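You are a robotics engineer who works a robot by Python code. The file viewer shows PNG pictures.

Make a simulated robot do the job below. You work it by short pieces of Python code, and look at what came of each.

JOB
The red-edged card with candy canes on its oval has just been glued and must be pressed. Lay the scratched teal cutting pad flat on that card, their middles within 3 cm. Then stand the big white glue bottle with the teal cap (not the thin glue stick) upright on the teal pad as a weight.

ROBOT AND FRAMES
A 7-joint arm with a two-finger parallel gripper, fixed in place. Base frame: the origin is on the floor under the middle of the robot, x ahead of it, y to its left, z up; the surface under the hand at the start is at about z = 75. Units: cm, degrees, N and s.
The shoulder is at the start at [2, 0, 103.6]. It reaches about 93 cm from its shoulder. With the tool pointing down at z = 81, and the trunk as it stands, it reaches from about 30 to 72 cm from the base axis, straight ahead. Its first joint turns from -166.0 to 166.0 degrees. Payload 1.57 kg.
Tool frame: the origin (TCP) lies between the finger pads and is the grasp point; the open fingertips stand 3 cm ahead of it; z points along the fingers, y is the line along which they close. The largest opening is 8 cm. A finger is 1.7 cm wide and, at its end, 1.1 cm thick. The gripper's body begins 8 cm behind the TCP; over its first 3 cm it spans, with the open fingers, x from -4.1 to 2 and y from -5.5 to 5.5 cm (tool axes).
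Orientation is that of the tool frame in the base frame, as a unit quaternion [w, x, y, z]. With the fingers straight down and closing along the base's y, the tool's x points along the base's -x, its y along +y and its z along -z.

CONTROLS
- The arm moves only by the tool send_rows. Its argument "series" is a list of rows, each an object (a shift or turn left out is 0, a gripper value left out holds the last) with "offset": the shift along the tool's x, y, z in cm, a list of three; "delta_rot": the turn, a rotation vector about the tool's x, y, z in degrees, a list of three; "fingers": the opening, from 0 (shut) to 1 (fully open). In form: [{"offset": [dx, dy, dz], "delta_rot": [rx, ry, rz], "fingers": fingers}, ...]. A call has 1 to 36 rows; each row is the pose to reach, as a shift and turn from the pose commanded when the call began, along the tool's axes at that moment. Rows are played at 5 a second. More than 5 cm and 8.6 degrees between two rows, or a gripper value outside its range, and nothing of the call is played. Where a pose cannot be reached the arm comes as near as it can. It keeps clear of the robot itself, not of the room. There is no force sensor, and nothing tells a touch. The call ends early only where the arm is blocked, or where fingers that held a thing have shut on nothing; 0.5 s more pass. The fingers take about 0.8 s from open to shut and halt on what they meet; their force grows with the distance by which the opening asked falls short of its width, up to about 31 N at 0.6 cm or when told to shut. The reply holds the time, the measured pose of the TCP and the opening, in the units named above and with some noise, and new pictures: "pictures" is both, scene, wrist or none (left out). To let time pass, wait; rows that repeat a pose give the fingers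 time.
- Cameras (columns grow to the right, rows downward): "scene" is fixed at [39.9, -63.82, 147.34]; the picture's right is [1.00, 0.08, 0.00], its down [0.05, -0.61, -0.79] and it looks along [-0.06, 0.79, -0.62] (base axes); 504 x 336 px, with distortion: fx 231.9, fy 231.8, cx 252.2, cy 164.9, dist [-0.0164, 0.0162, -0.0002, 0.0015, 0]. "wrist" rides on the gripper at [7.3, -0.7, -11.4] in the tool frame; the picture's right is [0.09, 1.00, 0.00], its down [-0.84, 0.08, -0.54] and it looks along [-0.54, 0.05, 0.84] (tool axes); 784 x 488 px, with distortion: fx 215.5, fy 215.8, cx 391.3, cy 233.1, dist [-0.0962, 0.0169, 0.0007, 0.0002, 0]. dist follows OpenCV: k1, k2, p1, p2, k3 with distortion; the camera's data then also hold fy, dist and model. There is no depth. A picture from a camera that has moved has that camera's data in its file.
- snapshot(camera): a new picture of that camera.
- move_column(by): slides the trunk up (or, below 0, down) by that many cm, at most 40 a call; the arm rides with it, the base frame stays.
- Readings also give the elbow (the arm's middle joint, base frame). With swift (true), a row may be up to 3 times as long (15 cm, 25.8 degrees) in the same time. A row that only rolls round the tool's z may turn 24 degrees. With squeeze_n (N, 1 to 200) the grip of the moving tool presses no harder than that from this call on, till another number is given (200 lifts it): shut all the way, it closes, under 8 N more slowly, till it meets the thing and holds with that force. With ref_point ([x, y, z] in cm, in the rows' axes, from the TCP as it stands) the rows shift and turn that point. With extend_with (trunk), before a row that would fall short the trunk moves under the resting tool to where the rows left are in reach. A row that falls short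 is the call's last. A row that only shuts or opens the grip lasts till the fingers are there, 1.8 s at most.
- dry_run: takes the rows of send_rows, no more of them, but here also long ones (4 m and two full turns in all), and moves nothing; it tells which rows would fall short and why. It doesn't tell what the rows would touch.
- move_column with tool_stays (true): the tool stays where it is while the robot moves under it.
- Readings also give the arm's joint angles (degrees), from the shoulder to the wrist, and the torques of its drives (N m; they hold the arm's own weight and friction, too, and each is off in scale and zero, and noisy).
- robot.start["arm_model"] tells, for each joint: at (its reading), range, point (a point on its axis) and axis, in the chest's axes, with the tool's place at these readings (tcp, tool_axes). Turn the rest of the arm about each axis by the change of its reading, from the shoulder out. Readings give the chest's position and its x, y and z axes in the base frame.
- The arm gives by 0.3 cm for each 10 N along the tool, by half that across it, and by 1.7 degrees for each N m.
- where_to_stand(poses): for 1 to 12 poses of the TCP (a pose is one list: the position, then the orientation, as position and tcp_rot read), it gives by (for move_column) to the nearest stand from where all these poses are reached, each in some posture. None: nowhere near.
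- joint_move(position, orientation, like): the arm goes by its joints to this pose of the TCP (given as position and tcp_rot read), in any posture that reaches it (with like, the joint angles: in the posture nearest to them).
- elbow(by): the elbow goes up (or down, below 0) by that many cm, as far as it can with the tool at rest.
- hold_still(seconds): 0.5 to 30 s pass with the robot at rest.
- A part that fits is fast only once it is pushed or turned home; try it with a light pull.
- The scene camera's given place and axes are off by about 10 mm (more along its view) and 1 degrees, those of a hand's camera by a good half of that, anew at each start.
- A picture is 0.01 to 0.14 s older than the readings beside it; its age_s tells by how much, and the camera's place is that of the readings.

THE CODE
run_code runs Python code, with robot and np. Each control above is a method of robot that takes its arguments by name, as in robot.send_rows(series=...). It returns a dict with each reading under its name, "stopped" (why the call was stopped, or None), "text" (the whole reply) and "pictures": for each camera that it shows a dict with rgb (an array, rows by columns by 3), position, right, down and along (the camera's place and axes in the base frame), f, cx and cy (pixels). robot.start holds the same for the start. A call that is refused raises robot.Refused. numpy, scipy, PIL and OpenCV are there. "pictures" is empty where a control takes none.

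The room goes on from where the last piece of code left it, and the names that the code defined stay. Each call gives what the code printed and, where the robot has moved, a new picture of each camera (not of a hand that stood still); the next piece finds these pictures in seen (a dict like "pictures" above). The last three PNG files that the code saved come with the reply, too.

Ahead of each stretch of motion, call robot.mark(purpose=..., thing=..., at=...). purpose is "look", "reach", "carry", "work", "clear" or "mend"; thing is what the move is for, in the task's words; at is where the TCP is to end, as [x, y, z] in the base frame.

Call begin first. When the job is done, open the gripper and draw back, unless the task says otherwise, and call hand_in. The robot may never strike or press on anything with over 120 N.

Request:
begin()

```text
The code runs in /workdir/runs/start0.
clock: 0.0
position: [15.58, 42.01, 108.22]
tcp_rot: [0.001, 0.0, 1.0, -0.001]
gripper_width: 7.99
joint angles: [-66.6, 12.0, 6.6, 96.4, -1.4, 71.7, 73.5]
joint torques: [0.31, -11.48, 0.1, -6.88, -0.01, -0.03, -0.06]
elbow: [5.84, 10.24, 138.17]
trunk travel left (down, up): [-21.6, 26.4]
chest position: [0.0, 0.04, 103.69]
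chest axes: [[1.0, 0.0, 0.0], [0.0, 1.0, 0.0], [0.0, 0.0, 1.0]]
at 0 s; pictures: scene, wrist
```

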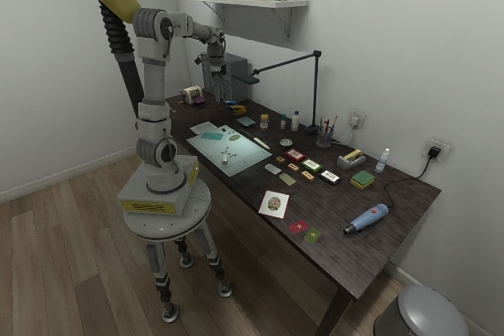

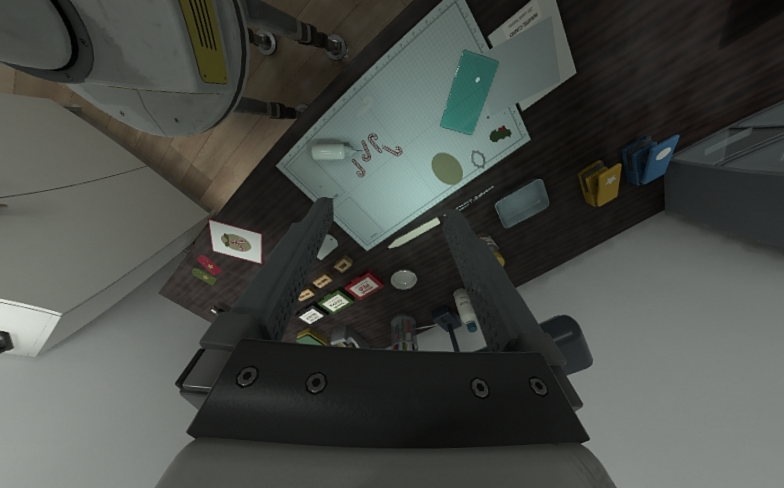

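```python
from PIL import Image
import cv2
s=robot.start
print(s.keys())
print(s['text'])
print(s['arm_model'])
for k,p in s['pictures'].items():
    print(k,{a:b for a,b in p.items() if a!='rgb'})
def crop(p,box,sc,name):
    im=Image.fromarray(p['rgb']).crop(box)
    im=im.resize((im.width*sc,im.height*sc),Image.BICUBIC); im.save(name)
S0=s['pictures']['scene'];W0=s['pictures']['wrist']
crop(S0,(160,70,400,260),5,'a.png')
crop(W0,(260,0,600,260),4,'b.png')
crop(W0,(170,180,520,370),4,'c.png')
```

```text
dict_keys(['stopped', 'text', 'clock', 'position', 'tcp_rot', 'gripper_width', 'joint angles', 'joint torques', 'elbow', 'trunk travel left (down, up)', 'chest position', 'chest axes', 'pictures', 'arm_model'])
clock: 0.0
position: [15.58, 42.01, 108.22]
tcp_rot: [0.001, 0.0, 1.0, -0.001]
gripper_width: 7.99
joint angles: [-66.6, 12.0, 6.6, 96.4, -1.4, 71.7, 73.5]
joint torques: [0.31, -11.48, 0.1, -6.88, -0.01, -0.03, -0.06]
elbow: [5.84, 10.24, 138.17]
trunk travel left (down, up): [-21.6, 26.4]
chest position: [0.0, 0.04, 103.69]
chest axes: [[1.0, 0.0, 0.0], [0.0, 1.0, 0.0], [0.0, 0.0, 1.0]]
{'at': [-66.59, 11.98, 6.64, 96.37, -1.43, 71.72, 73.54], 'range': [[-164.0, 164.0], [-84.0, 118.0], [-147.0, 147.0], [2.0, 147.0], [-164.0, 164.0], [-115.0, 115.0], [-172.0, 172.0]], 'point': [[2.0, 0.0, -14.0], [2.0, 0.0, 0.0], [2.89, 2.06, 10.56], [5.93, 10.07, 34.51], [9.24, 20.98, 34.35], [15.46, 42.03, 27.1], [15.46, 42.03, 20.1]], 'axis': [[0.0, 0.0, -1.0], [-0.9177, 0.3973, 0.0], [0.0825, 0.1905, 0.9782], [-0.9565, 0.2908, 0.024], [0.269, 0.9107, -0.3135], [-0.959, 0.2833, 0.0003], [-0.0003, 0.0002, -1.0]], 'slides': [False, False, False, False, False, False, False], 'tcp': [15.45, 42.04, 4.6], 'tool_axes': [[-1.0, 0.0, 0.0003], [0.0, 1.0, 0.0002], [-0.0003, 0.0002, -1.0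]]}
scene {'position': array([ 39.9 , -63.82, 147.34]), 'right': array([0.9969, 0.0785, 0.    ]), 'down': array([ 0.0484, -0.6145, -0.7874]), 'along': array([-0.0618,  0.785 , -0.6164]), 'f': 231.9, 'cx': 252.2, 'cy': 164.9, 'fy': 231.8, 'dist': array([-0.0164,  0.0162, -0.0002,  0.0015,  0.    ]), 'model': 'radial', 'age_s': 0.079}
wrist {'position': array([  8.28,  41.39, 119.65]), 'right': array([-0.0924,  0.9958,  0.0012]), 'down': array([0.8377, 0.0771, 0.5408]), 'along': array([ 0.5384,  0.051 , -0.8411]), 'f': 215.5, 'cx': 391.3, 'cy': 233.1, 'fy': 215.8, 'dist': array([-0.0962,  0.0169,  0.0007,  0.0002,  0.    ]), 'model': 'radial', 'age_s': 0.082}
at 0 s; pictures: a.png, b.png, c.png
```

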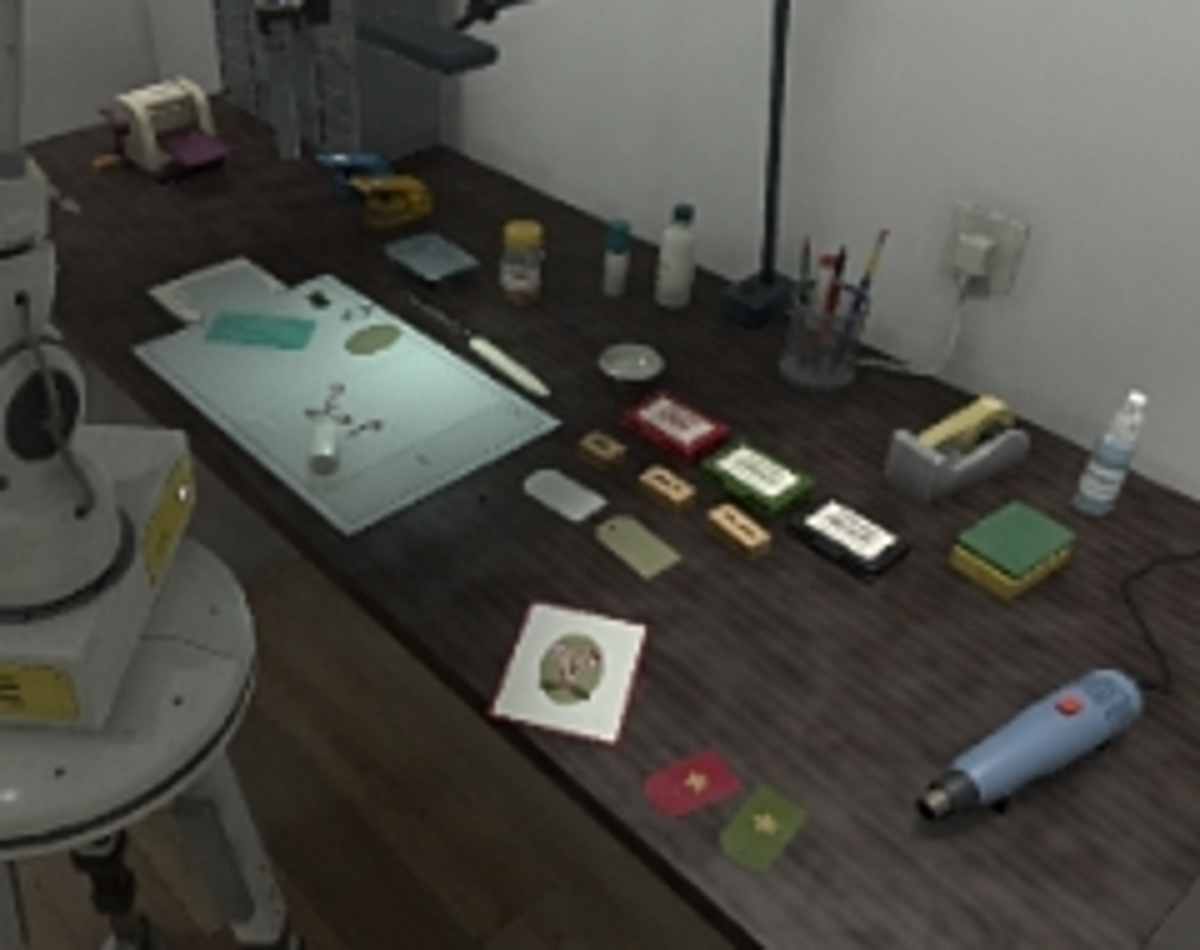

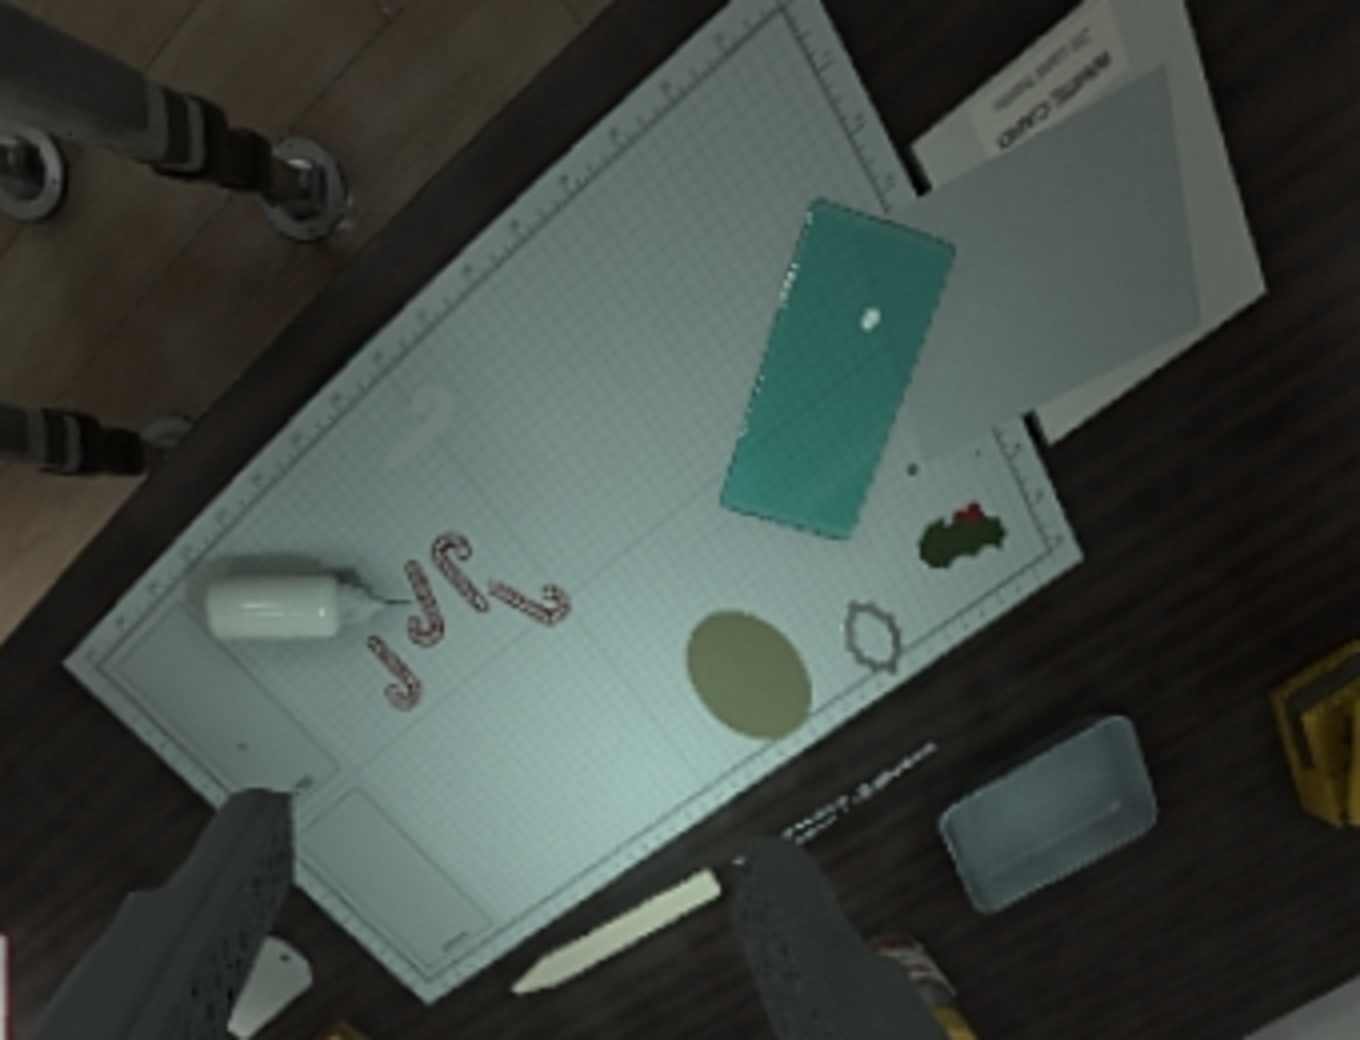

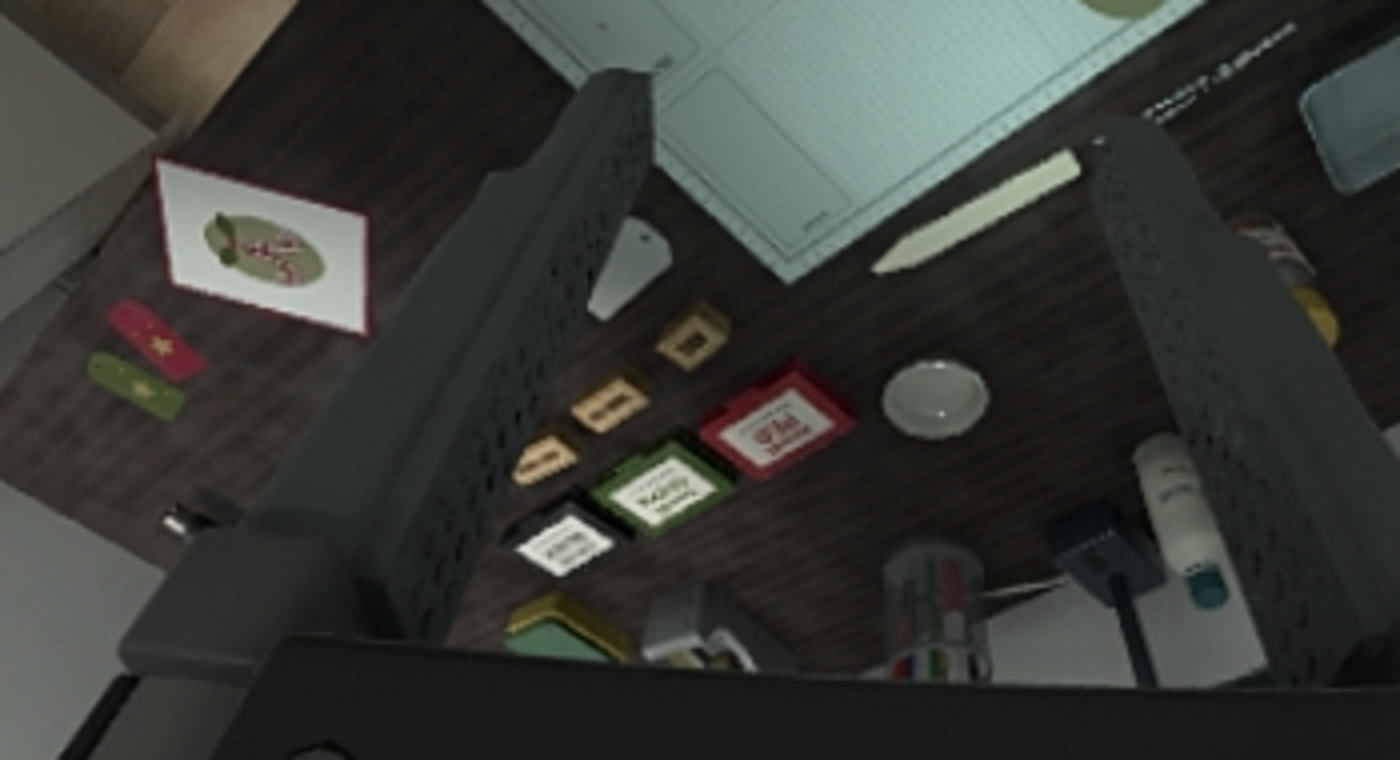

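```python
from scipy.spatial.transform import Rotation as Ro
np.set_printoptions(precision=2,suppress=True)
def K(p): return np.array([[p['f'],0,p['cx']],[0,p['fy'],p['cy']],[0,0,1.]])
def ray(p,u,v):
    x=cv2.undistortPointsIter(np.array([[[u,v]]],float),K(p),np.array(p['dist']),None,None,(3,100,1e-9))[0,0]
    d=p['right']*x[0]+p['down']*x[1]+p['along']; return d/np.linalg.norm(d)
def onz(p,u,v,z):
    d=ray(p,u,v); return p['position']+d*(z-p['position'][2])/d[2]
def proj(p,X):
    X=np.atleast_2d(np.array(X,float))-p['position']
    C=np.stack([X@p['right'],X@p['down'],X@p['along']],1)
    return cv2.projectPoints(C,np.zeros(3),np.zeros(3),K(p),np.array(p['dist']))[0][:,0]
def tri(obs):
    A=np.zeros((3,3));b=np.zeros(3)
    for p,u,v in obs:
        d=ray(p,u,v);M=np.eye(3)-np.outer(d,d);A+=M;b+=M@p['position']
    X=np.linalg.solve(A,b)
    return X,[ (proj(p,X)[0]-[u,v]) for p,u,v in obs]
def avg(cam,n=8):
    ps=[robot.snapshot(camera=cam)['pictures'][cam] for i in range(n)]
    p=dict(ps[-1]);p['rgb']=np.mean([q['rgb'].astype(float) for q in ps],0).round().astype(np.uint8)
    for k in ['position','right','down','along']: p[k]=np.mean([q[k] for q in ps],0)
    return p
S0=avg('scene');W0=avg('wrist')
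def crop(p,box,sc,name,g=1.0):
    a=(255*(p['rgb']/255.)**g).astype(np.uint8)
    im=Image.fromarray(a).crop(box)
    im=im.resize((im.width*sc,im.height*sc),Image.BICUBIC); im.save(name)
def ortho(p,x0,x1,y0,y1,z,sc,name=None,g=0.8):
    xs=np.arange(x0,x1,1/sc);ys=np.arange(y1,y0,-1/sc)
    X,Y=np.meshgrid(xs,ys)
    P=np.stack([X.ravel(),Y.ravel(),np.full(X.size,z)],1)-p['position']
    a=P@p['along'];x=P@p['right']/a;y=P@p['down']/a
    k1,k2,p1,p2,k3=p['dist'];r2=x*x+y*y;f=1+k1*r2+k2*r2*r2
    u=(x*f+2*p1*x*y+p2*(r2+2*x*x))*p['f']+p['cx'];v=(y*f+p1*(r2+2*y*y)+2*p2*x*y)*p['fy']+p['cy']
    u[a<=0]=-10
    im=cv2.remap(p['rgb'],u.reshape(X.shape).astype(np.float32),v.reshape(X.shape).astype(np.float32),cv2.INTER_CUBIC)
    im=(255*(im/255.)**g).astype(np.uint8)
    if name:
        o=im.copy()
        for x in range(int(np.ceil(x0/5))*5,int(x1),5):
            cv2.putText(o,str(x),(int((x-x0)*sc),12),0,0.4,(255,255,0))
            for y in range(int(np.ceil(y0/5))*5,int(y1),5):
                cv2.circle(o,(int((x-x0)*sc),int((y1-y)*sc)),1,(255,255,0),-1)
        for y in range(int(np.ceil(y0/5))*5,int(y1),5): cv2.putText(o,str(y),(0,int((y1-y)*sc)),0,0.4,(255,255,0))
        Image.fromarray(o).save(name)
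    return im
ortho(S0,-15,85,-5,95,75,11,'a.png');ortho(W0,-15,85,-5,95,75,11,'b.png')
crop(S0,(190,0,350,150),7,'c.png',0.7)
```

```text
at 0 s; pictures: a.png, b.png, c.png
```

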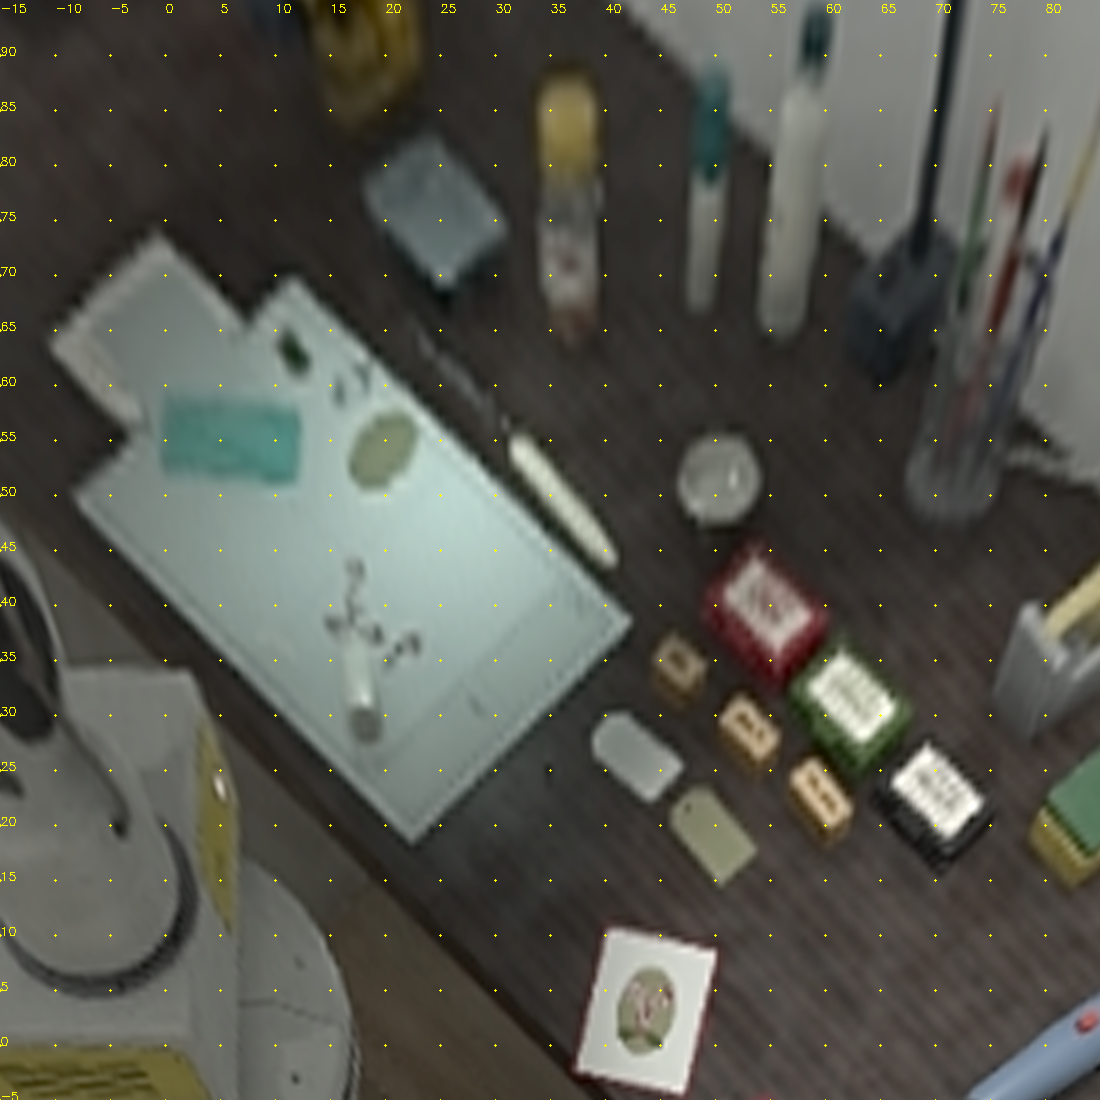

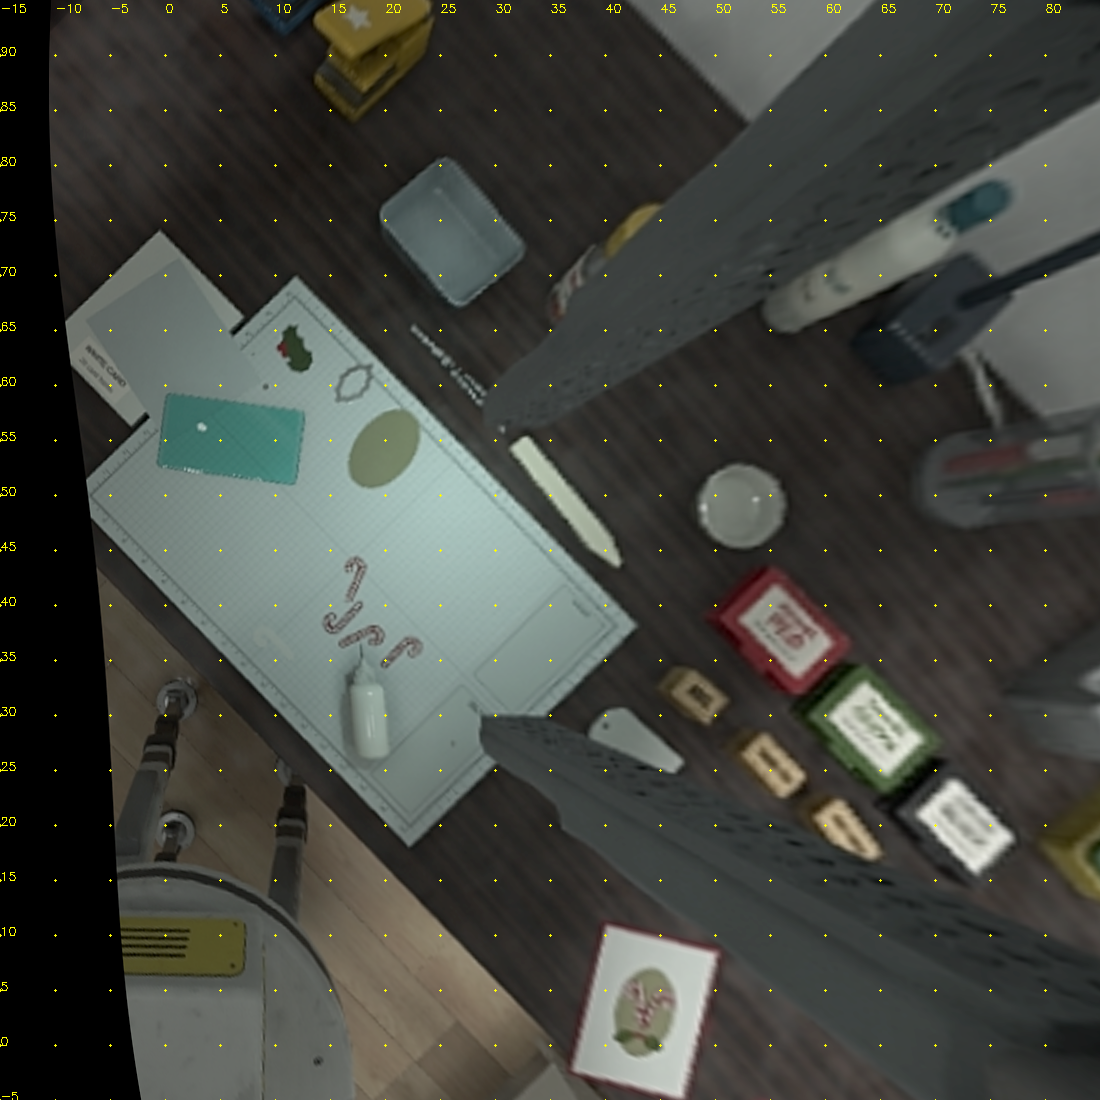

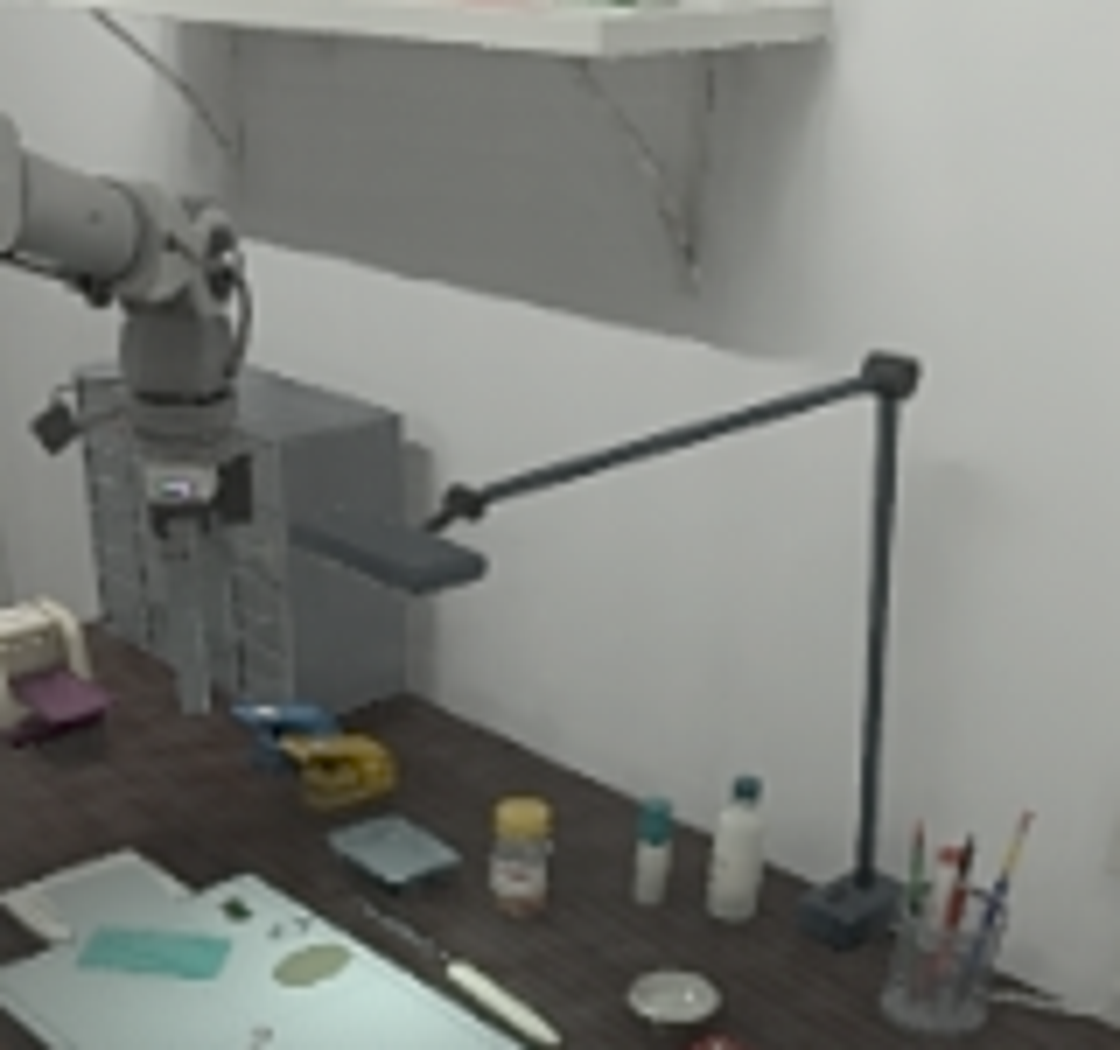

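```python
crop(W0,(400,230,640,420),5,'a.png',0.6)
crop(W0,(425,35,515,145),11,'b.png',0.9)
def c7(x,y): return (190+(x+.5)/7-.5,(y+.5)/7-.5)
# bottle cap top
print('cap',tri([(S0,*c7(748,781)),(W0,170+1210/4-.4,180+596/4-.4)]))
b=onz(S0,*c7(866,885),78);print('lamp base',b)
for n,xy in [('elbow',(890,372)),('joint',(464,502)),('head near',(420,590)),('head r',(485,560)),('head l',(295,530))]:
    for z in (105,110,115,120): print(n,onz(S0,*c7(*xy),z))
```

```text
cap (array([56.19, 66.9 , 87.35]), [array([ 0.12, -0.24]), array([-0.24, -0.54])])
lamp base [67.49 66.33 78.  ]
elbow [ 74.63 135.77 105.  ]
elbow [ 70.53 112.2  110.  ]
elbow [ 66.43  88.63 115.  ]
elbow [ 62.33  65.06 120.  ]
joint [ 30.53  83.33 105.  ]
joint [ 31.64  65.95 110.  ]
joint [ 32.75  48.57 115.  ]
joint [ 33.85  31.2  120.  ]
head near [ 28.68  60.38 105.  ]
head near [ 30.01  45.71 110.  ]
head near [ 31.33  31.04 115.  ]
head near [ 32.66  16.38 120.  ]
head r [ 33.25  67.82 105.  ]
head r [ 34.04  52.28 110.  ]
head r [ 34.82  36.73 115.  ]
head r [ 35.61  21.18 120.  ]
head l [ 16.91  74.38 105.  ]
head l [ 19.62  58.06 110.  ]
head l [ 22.34  41.74 115.  ]
head l [ 25.05  25.42 120.  ]
at 0 s; pictures: a.png, b.png
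```

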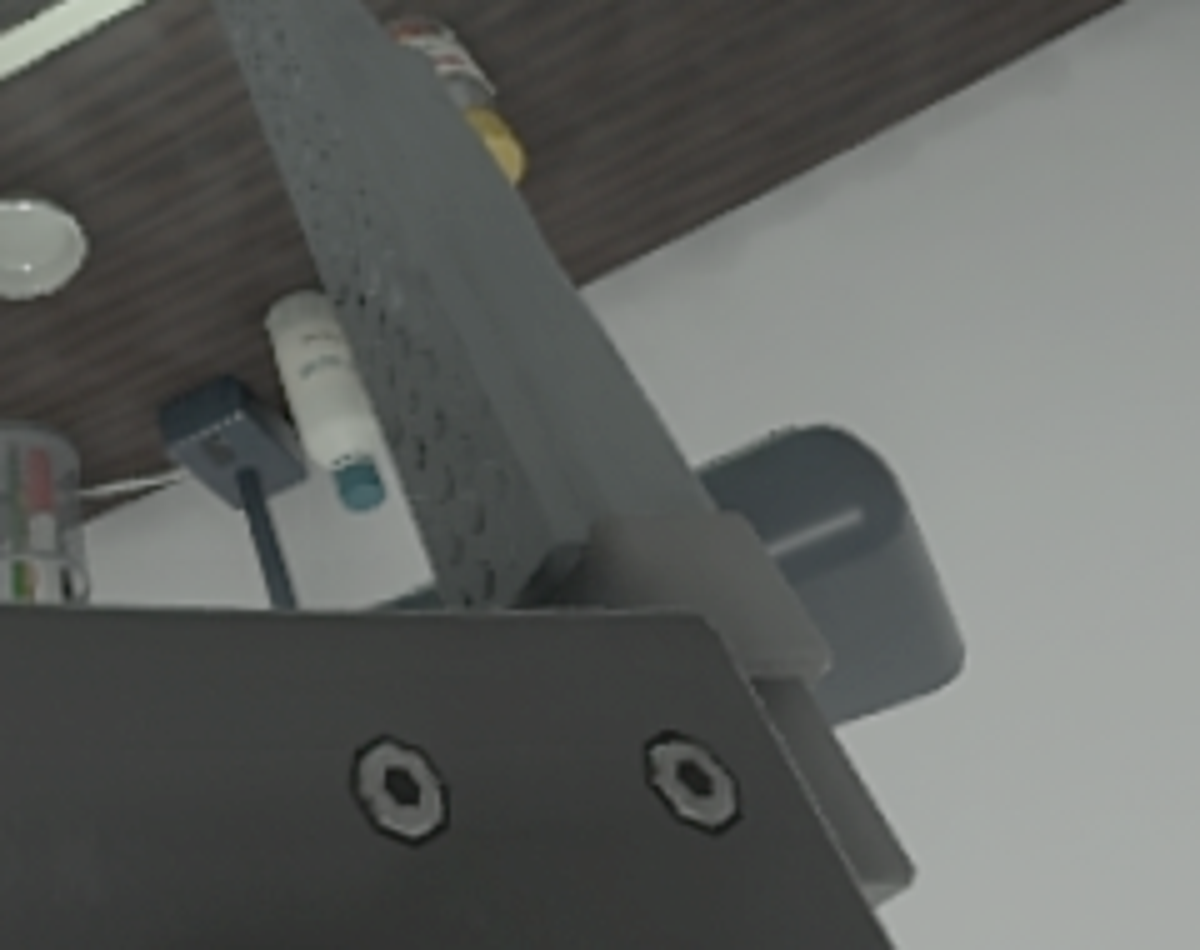

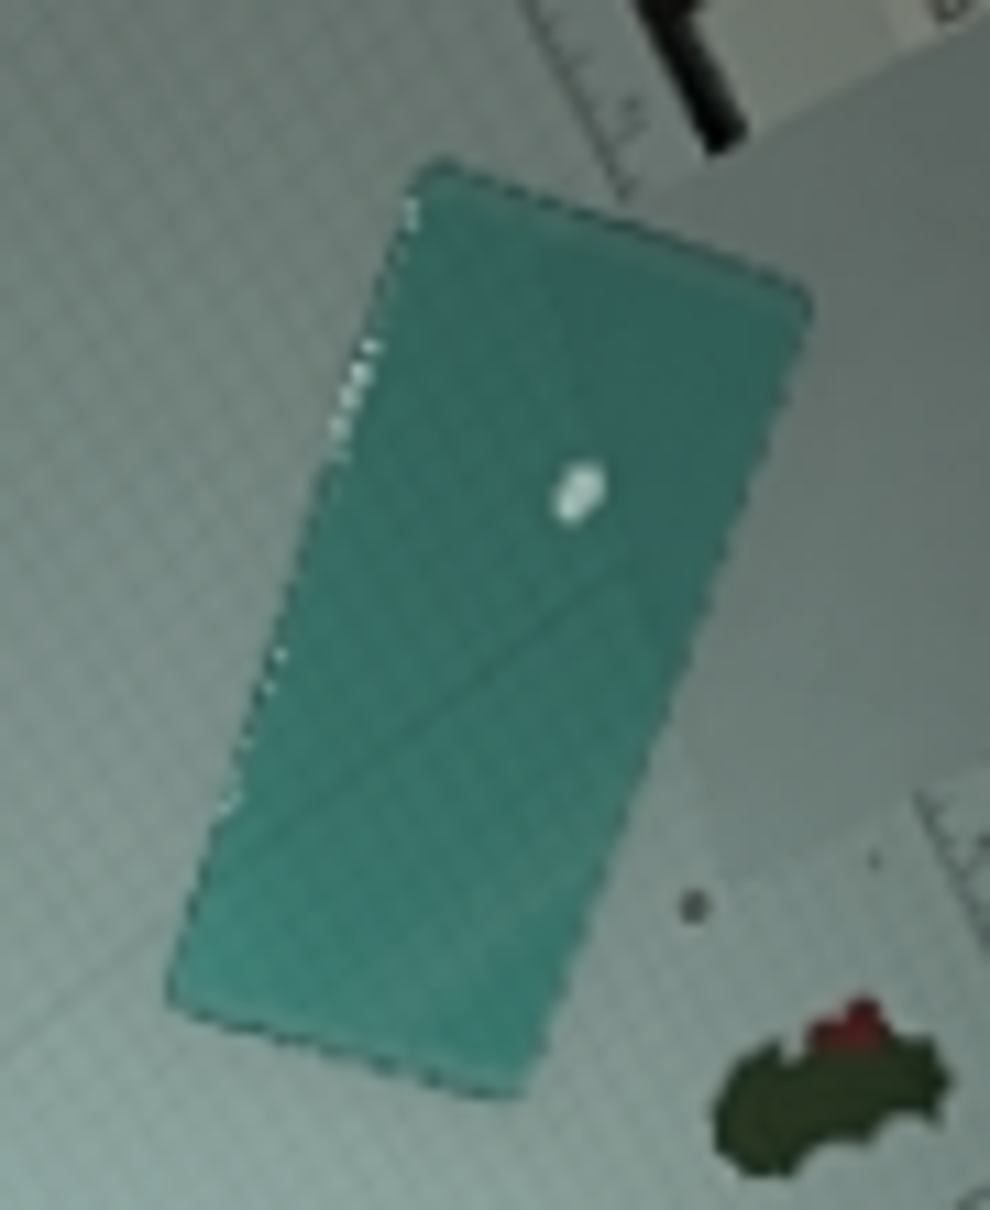

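```python
def c5(x,y): return (400+(x+.5)/5-.5,230+(y+.5)/5-.5)
for n,xy in [('c1',(830,430)),('c2',(960,665)),('ridge',(860,515)),('e1',(700,470)),('e0',(380,605)),('e2',(835,725))]:
    for z in (108,110,112,114):
        X=onz(W0,*c5(*xy),z);print(n,X,(proj(S0,X)[0]-[190,0])*7+3)
def c11(x,y): return (425+(x+.5)/11-.5,35+(y+.5)/11-.5)
P=np.array([onz(W0,*c11(*xy),75.6) for xy in [(420,150),(822,288),(520,1108),(160,1005)]]);print(P,P.mean(0),np.linalg.norm(P-np.roll(P,1,0),axis=1))
print(robot.start['joint angles'])
import inspect
print([m for m in dir(robot) if not m.startswith('_')])
```

```text
c1 [ 23.44  59.37 108.  ] [349.22 552.91]
c1 [ 20.84  56.28 110.  ] [307.85 537.88]
c1 [ 18.23  53.2  112.  ] [263.98 521.95]
c1 [ 15.63  50.11 114.  ] [217.39 505.03]
c2 [ 32.78  69.16 108.  ] [480.68 516.33]
c2 [ 28.57  64.39 110.  ] [422.79 507.11]
c2 [ 24.37  59.63 112.  ] [360.36 497.2 ]
c2 [ 20.16  54.86 114.  ] [292.86 486.5 ]
ridge [ 26.21  61.85 108.  ] [389.23 543.34]
ridge [ 23.13  58.34 110.  ] [342.53 529.88]
ridge [ 20.05  54.83 112.  ] [292.8  515.56]
ridge [ 16.98  51.31 114.  ] [239.74 500.28]
e1 [ 24.7   57.23 108.  ] [362.56 562.54]
e1 [ 21.88  54.51 110.  ] [318.68 545.88]
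e1 [ 19.06  51.79 112.  ] [272.36 528.3 ]
e1 [ 16.24  49.07 114.  ] [223.39 509.73]
e0 [ 29.61  52.34 108.  ] [422.76 586.43]
e0 [ 25.95  50.46 110.  ] [368.27 565.58]
e0 [ 22.28  48.58 112.  ] [311.39 543.82]
e0 [ 18.62  46.7  114.  ] [251.95 521.1 ]
e2 [ 35.92  67.5  108.  ] [519.32 523.64]
e2 [ 31.18  63.02 110.  ] [455.35 513.29]
e2 [ 26.43  58.53 112.  ] [386.61 502.18]
e2 [ 21.69  54.05 114.  ] [312.56 490.24]
[[-0.76 52.45 75.6 ]
 [ 0.11 59.12 75.6 ]
 [12.68 57.48 75.6 ]
 [11.77 50.81 75.6 ]] [ 5.95 54.96 75.6 ] [12.64  6.72 12.68  6.74]
[-66.6, 12.0, 6.6, 96.4, -1.4, 71.7, 73.5]
['Refused', 'start']
at 0 s; pictures: none, as the robot has not moved
```

```python
def Rq(q): return Ro.from_quat([q[1],q[2],q[3],q[0]])
def qR(R):
    q=R.as_quat(); return [float(q[3]),float(q[0]),float(q[1]),float(q[2])]
def avg(cam,n=8):
    rs=[robot.snapshot(camera=cam) for i in range(n)]
    ps=[r['pictures'][cam] for r in rs]
    p=dict(ps[-1]);p['rgb']=np.mean([q['rgb'].astype(float) for q in ps],0).round().astype(np.uint8)
    for k in ['position','right','down','along']: p[k]=np.mean([q[k] for q in ps],0)
    if 'position' in rs[0]:
        p['tcp']=np.mean([r['position'] for r in rs],0);p['R']=Ro.concatenate([Rq(r['tcp_rot']) for r in rs]).mean()
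        p['sd']=np.std([r['position'] for r in rs],0);p['w']=np.mean([r['gripper_width'] for r in rs])
    p['last']={k:v for k,v in rs[-1].items() if k!='pictures'}
    return p
W0=avg('wrist',12);print(W0['last']['text']);print(W0.get('tcp'),W0.get('sd'),W0['R'].as_matrix().round(4).tolist() if 'R' in W0 else None)
Rdown=Rq([0,0,1,0])
def Rd(yaw): return Ro.from_euler('z',yaw,degrees=True)*Rdown
def Rside(az,pitch,camup=True):
    a,p=np.radians([az,pitch]);z=np.array([np.cos(a)*np.cos(p),np.sin(a)*np.cos(p),-np.sin(p)])
    x=np.array([np.cos(a)*np.sin(p),np.sin(a)*np.sin(p),np.cos(p)])*(1 if camup else -1)
    return Ro.from_matrix(np.stack([x,np.cross(z,x),z],1))
def pose(p,R): return [float(v) for v in p]+qR(R)
print(robot.where_to_stand(poses=[pose([5.95,55,78.5],Rd(-7.5)),pose([43.7,3,78.3],Rd(-104))])['text'])
for pit in (15,25,35,45):
    print(pit,robot.where_to_stand(poses=[pose([56.2,66.9,82],Rside(51,pit)),pose([43.7,3,83],Rside(40,pit))])['text'])
crop(W0,(290,180,490,260),7,'a.png',0.6)
```

```text
taken
None None None
by: 0.0
15 by: -10.0
25 by: -10.0
35 by: None
45 by: None
at 0 s; pictures: scene, wrist, a.png
```

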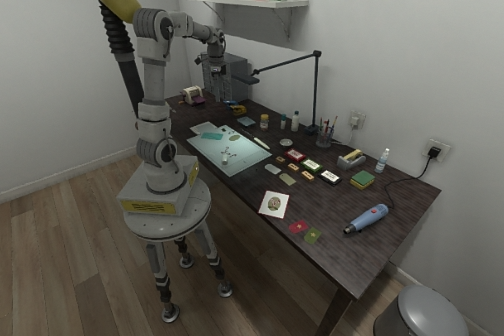

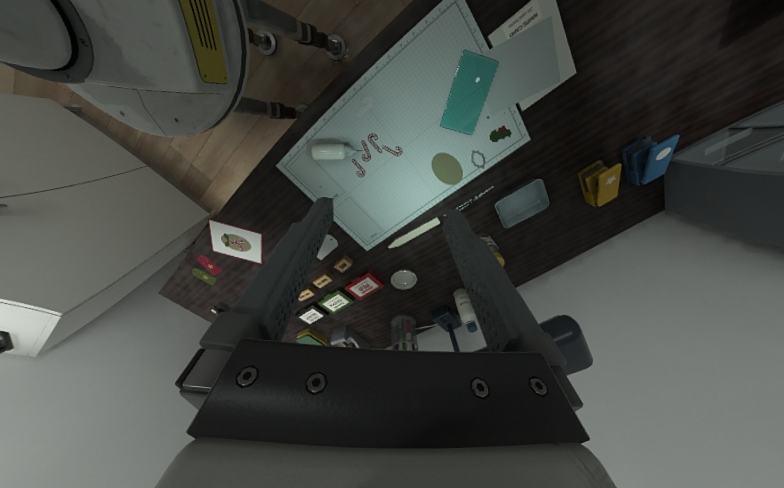

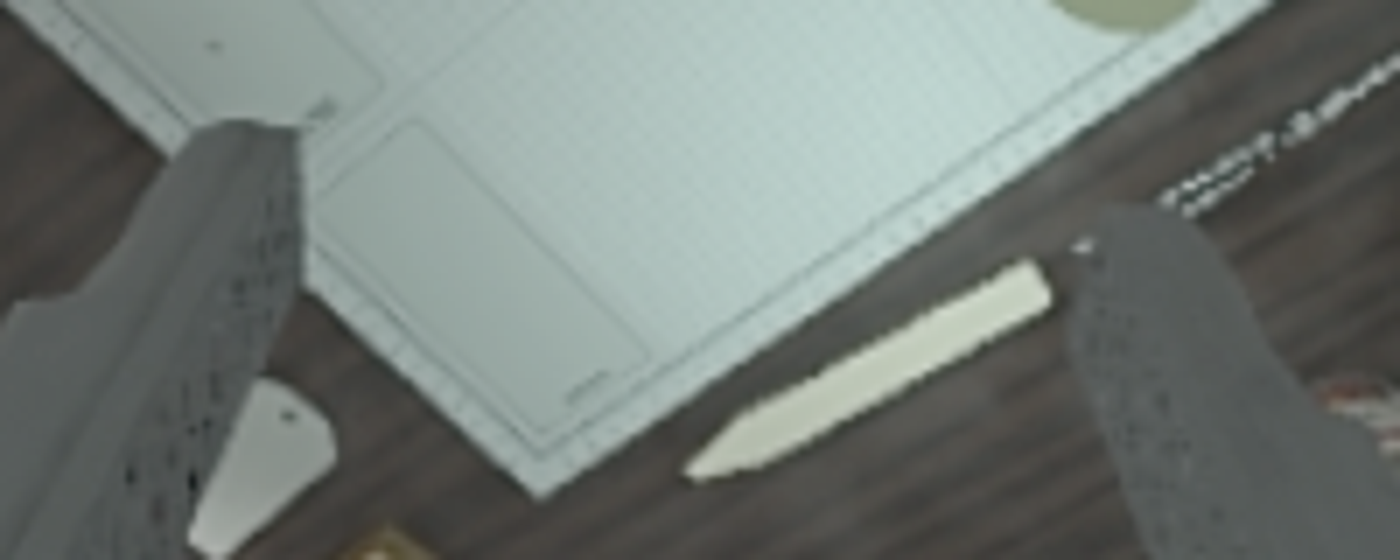

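```python
w=s['pictures']['wrist'];R0=Rq(s['tcp_rot']);p0=np.array(s['position'])
def Rc(p): return np.stack([p['right'],p['down'],p['along']],1)
tc=R0.inv().apply(w['position']-p0);Rtc=R0.inv()*Ro.from_matrix(Rc(w));print(tc,Rtc.as_matrix().round(4).tolist())
def toolpose(p):
    R=Ro.from_matrix(Rc(p))*Rtc.inv();return p['position']-R.apply(tc),R
print([robot.snapshot(camera='wrist')['pictures']['wrist']['position'].tolist() for i in range(5)])
pt,Rt=toolpose(W0);print(pt,(Rt*Rdown.inv()).as_rotvec(degrees=True))
def overlay(p,box,sc,name,polys,g=0.6):
    a=(255*(p['rgb']/255.)**g).astype(np.uint8)
    im=Image.fromarray(a).crop(box);im=np.array(im.resize((im.width*sc,im.height*sc),Image.BICUBIC))
    for P in polys:
        uv=(proj(p,P)-box[:2]+.5)*sc-.5
        cv2.polylines(im,[uv.round().astype(np.int32)],True,(255,0,0),1)
    Image.fromarray(im).save(name)
def fingers(pt,Rt,w=8):
    out=[]
    for sg in(-1,1):
        out.append(Rt.apply([[.85,sg*w/2,3],[-.85,sg*w/2,3],[-.85,sg*(w/2+1.1),3],[.85,sg*(w/2+1.1),3]])+pt)
        out.append(Rt.apply([[.85,sg*w/2,3],[-.85,sg*w/2,3],[-.85,sg*(w/2),-6],[.85,sg*(w/2),-6]])+pt)
    return out
overlay(W0,(190,170,570,380),4,'a.png',fingers(pt,Rt))
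overlay(W0,(290,180,490,260),7,'b.png',fingers(pt,Rt))
```

```text
[  7.28  -0.64 -11.44] [[0.0924, -0.8387, -0.5367], [0.9957, 0.076, 0.0527], [-0.0034, -0.5393, 0.8421]]
[[8.28, 41.39, 119.65], [8.28, 41.39, 119.65], [8.28, 41.39, 119.65], [8.28, 41.39, 119.65], [8.28, 41.39, 119.65]]
[ 15.58  42.01 108.22] [-0.11 -0.11 -0.  ]
at 0 s; pictures: a.png, b.png
```

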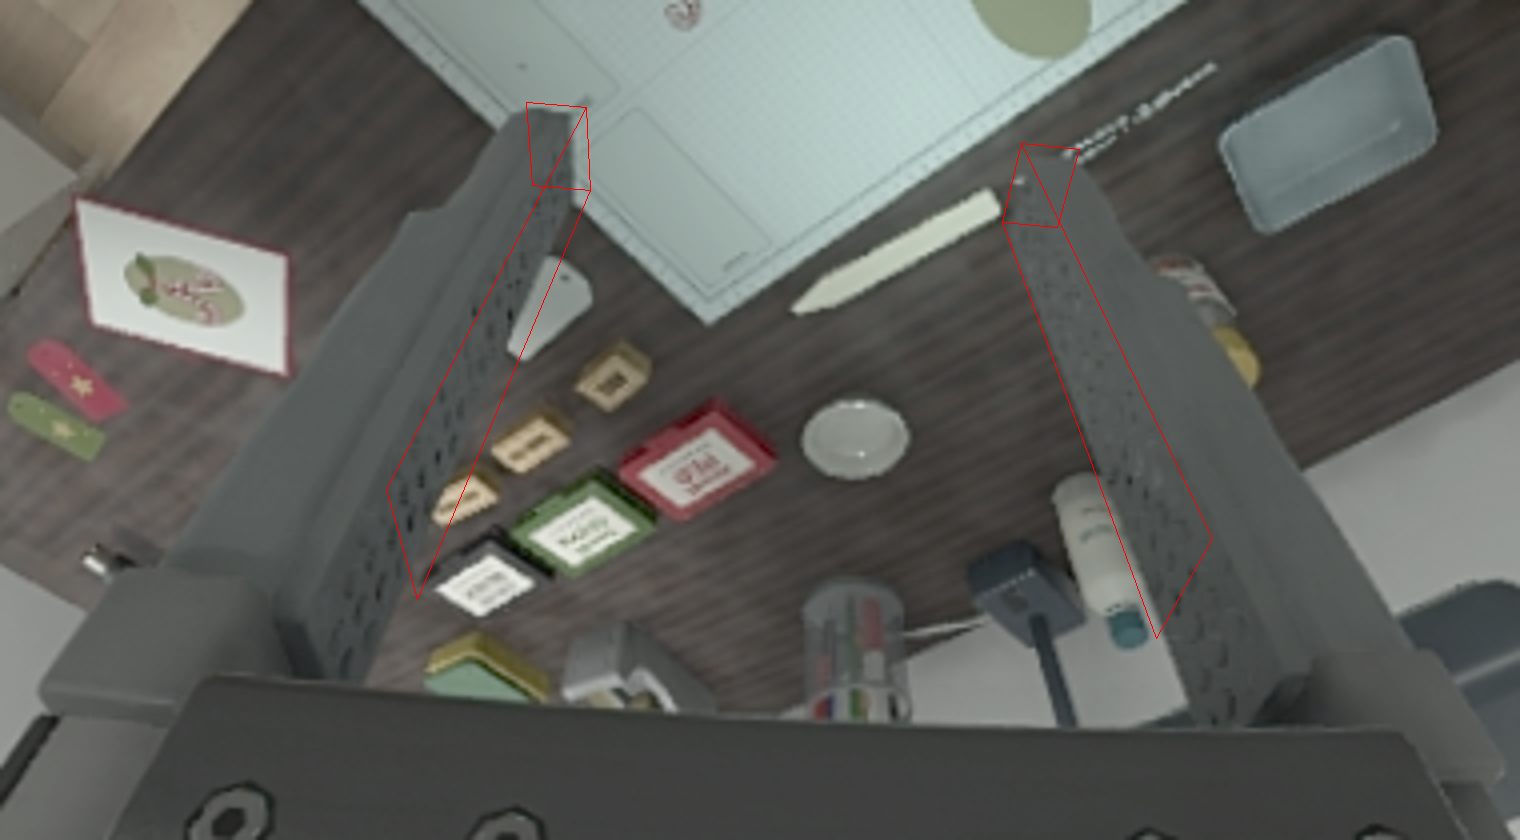

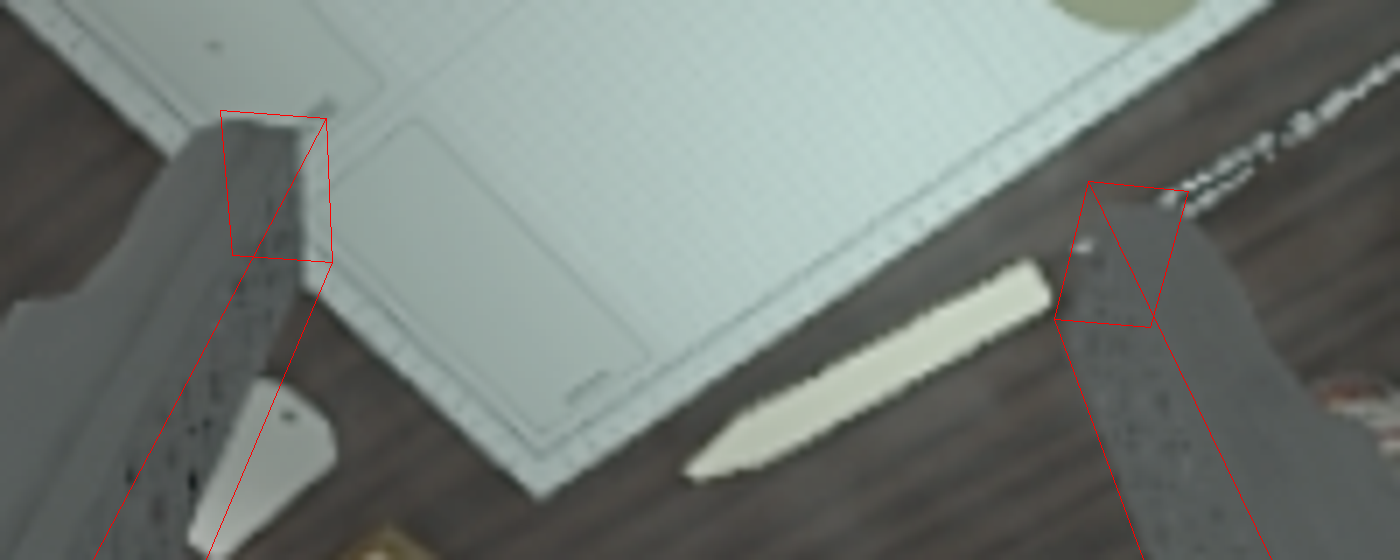

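```python
from scipy.spatial.transform import Slerp
from scipy.interpolate import PchipInterpolator
cmd={'p':np.array([15.52,42.02,108.25]),'R':Rdown}
def plan(wps,vmax=4.0,wmax=7.0,start=None,nmin=3,f0=None,f1=None):
    # wps: list of (pos,R); smooth curve through them with eased speed
    st=start or cmd
    Ps=np.array([st['p']]+[np.array(w[0],float) for w in wps]);Rs=Ro.concatenate([st['R']]+[w[1] for w in wps])
    d=np.maximum(np.linalg.norm(np.diff(Ps,axis=0),axis=1)/vmax,np.degrees((Rs[:-1].inv()*Rs[1:]).magnitude())/wmax)+1e-6
    t=np.r_[0,np.cumsum(d)];f=PchipInterpolator(t,Ps);sl=Slerp(t,Rs)
    tt=np.linspace(0,t[-1],600);PP=f(tt);RR=sl(tt)
    c=np.r_[0,np.cumsum(np.maximum(np.linalg.norm(np.diff(PP,axis=0),axis=1)/vmax,np.degrees((RR[:-1].inv()*RR[1:]).magnitude())/wmax)+1e-9)]
    n=nmin
    while True:
        v=np.array([min(1,(i+.7)/2.6,(n-i-.5)/3.0) for i in range(n)])
        if v.sum()>=c[-1]:break
        n+=1
    u=np.clip(np.interp(np.cumsum(v)/v.sum()*c[-1],c,tt),0,t[-1])
    return [(f(x),sl(x)) for x in u]
def rows(poses,fing=None,start=None):
    st=start or cmd;out=[]
    for i,(p,R) in enumerate(poses):
        r={'offset':[float(x) for x in st['R'].inv().apply(p-st['p'])],'delta_rot':[float(x) for x in (st['R'].inv()*R).as_rotvec(degrees=True)]}
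        if fing is not None: r['fingers']=float(fing[i] if hasattr(fing,'__len__') else fing)
        out.append(r)
    return out
log=[]
def go(poses,fing=None,**kw):
    r=robot.send_rows(series=rows(poses,fing),**kw)
    cmd['p'],cmd['R']=np.array(poses[-1][0],float),poses[-1][1]
    print(r['text']);print('err',np.array(r['position'])-cmd['p'],(Rq(r['tcp_rot'])*cmd['R'].inv()).as_rotvec(degrees=True))
    if r['stopped']: print('STOPPED',r['stopped']);cmd['p'],cmd['R']=np.array(r['position']),Rq(r['tcp_rot'])
    log.append(r);return r
pl=plan([([9,46.5,99],Rd(-3)),([5.95,54.96,83.5],Rd(-7.45))])
print(len(pl),np.array([p for p,R in pl]))
d=robot.dry_run(series=rows(pl));print(d['text'],d.keys())
```

```text
11 [[ 14.89  42.32 107.58]
 [ 13.4   43.09 105.94]
 [ 11.3   44.35 103.31]
 [  9.6   45.75 100.48]
 [  8.49  47.3   97.44]
 [  7.58  48.92  94.37]
 [  6.82  50.59  91.28]
 [  6.28  52.31  88.17]
 [  6.02  53.77  85.58]
 [  5.95  54.66  84.02]
 [  5.95  54.96  83.5 ]]
every row is in reach dict_keys(['stopped', 'text', 'every row is in reach', 'pictures'])
at 0 s; pictures: scene, wrist
```

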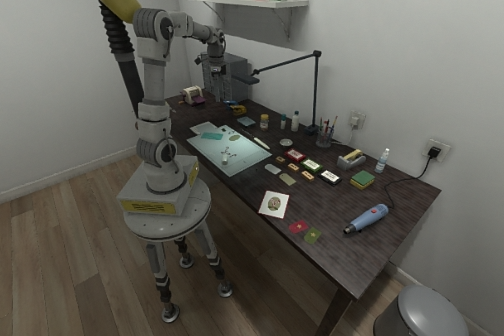

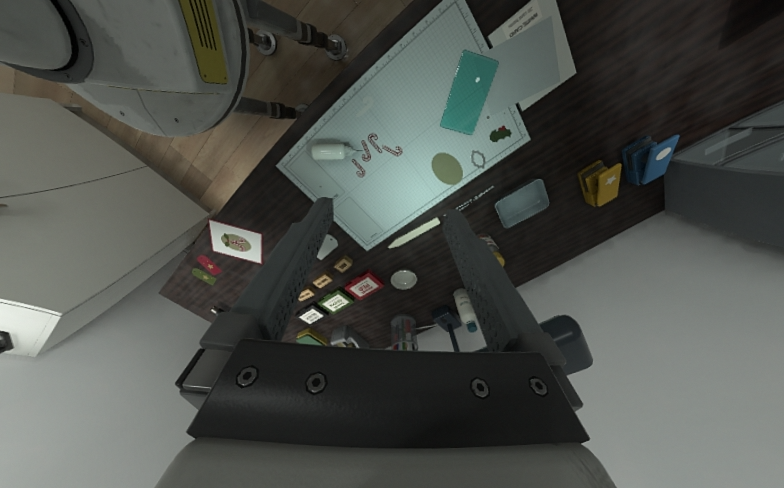

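```python
robot.mark(purpose='reach',thing='scratched teal cutting pad',at=[5.95,54.96,78.4])
r=go(pl,1.0)
W1=avg('wrist');S1=avg('scene')
crop(W1,(200,0,600,300),4,'a.png',0.8)
ortho(W1,-10,30,38,75,75.2,28,'b.png');ortho(W0,-10,30,38,75,75.2,28,'c.png')
```

```text
clock: 2.7
position: [5.83, 54.86, 83.35]
tcp_rot: [0.0, 0.065, 0.998, 0.0]
gripper_width: 7.99
joint angles: [-81.3, 45.4, 6.9, 87.8, -6.6, 47.2, 98.1]
joint torques: [0.32, -18.08, 0.56, -5.87, -0.03, -0.12, -0.08]
elbow: [5.74, 27.52, 126.52]
joints allow a turn about the tool's z of: [90.0, -310.0]
trunk travel left (down, up): [-21.6, 26.4]
chest position: [0.0, 0.04, 103.69]
chest axes: [[1.0, 0.0, 0.0], [0.0, 1.0, 0.0], [0.0, 0.0, 1.0]]
err [-0.12 -0.1  -0.15] [ 0.  0. -0.]
at 3 s; pictures: scene, wrist, a.png, b.png, c.png
```

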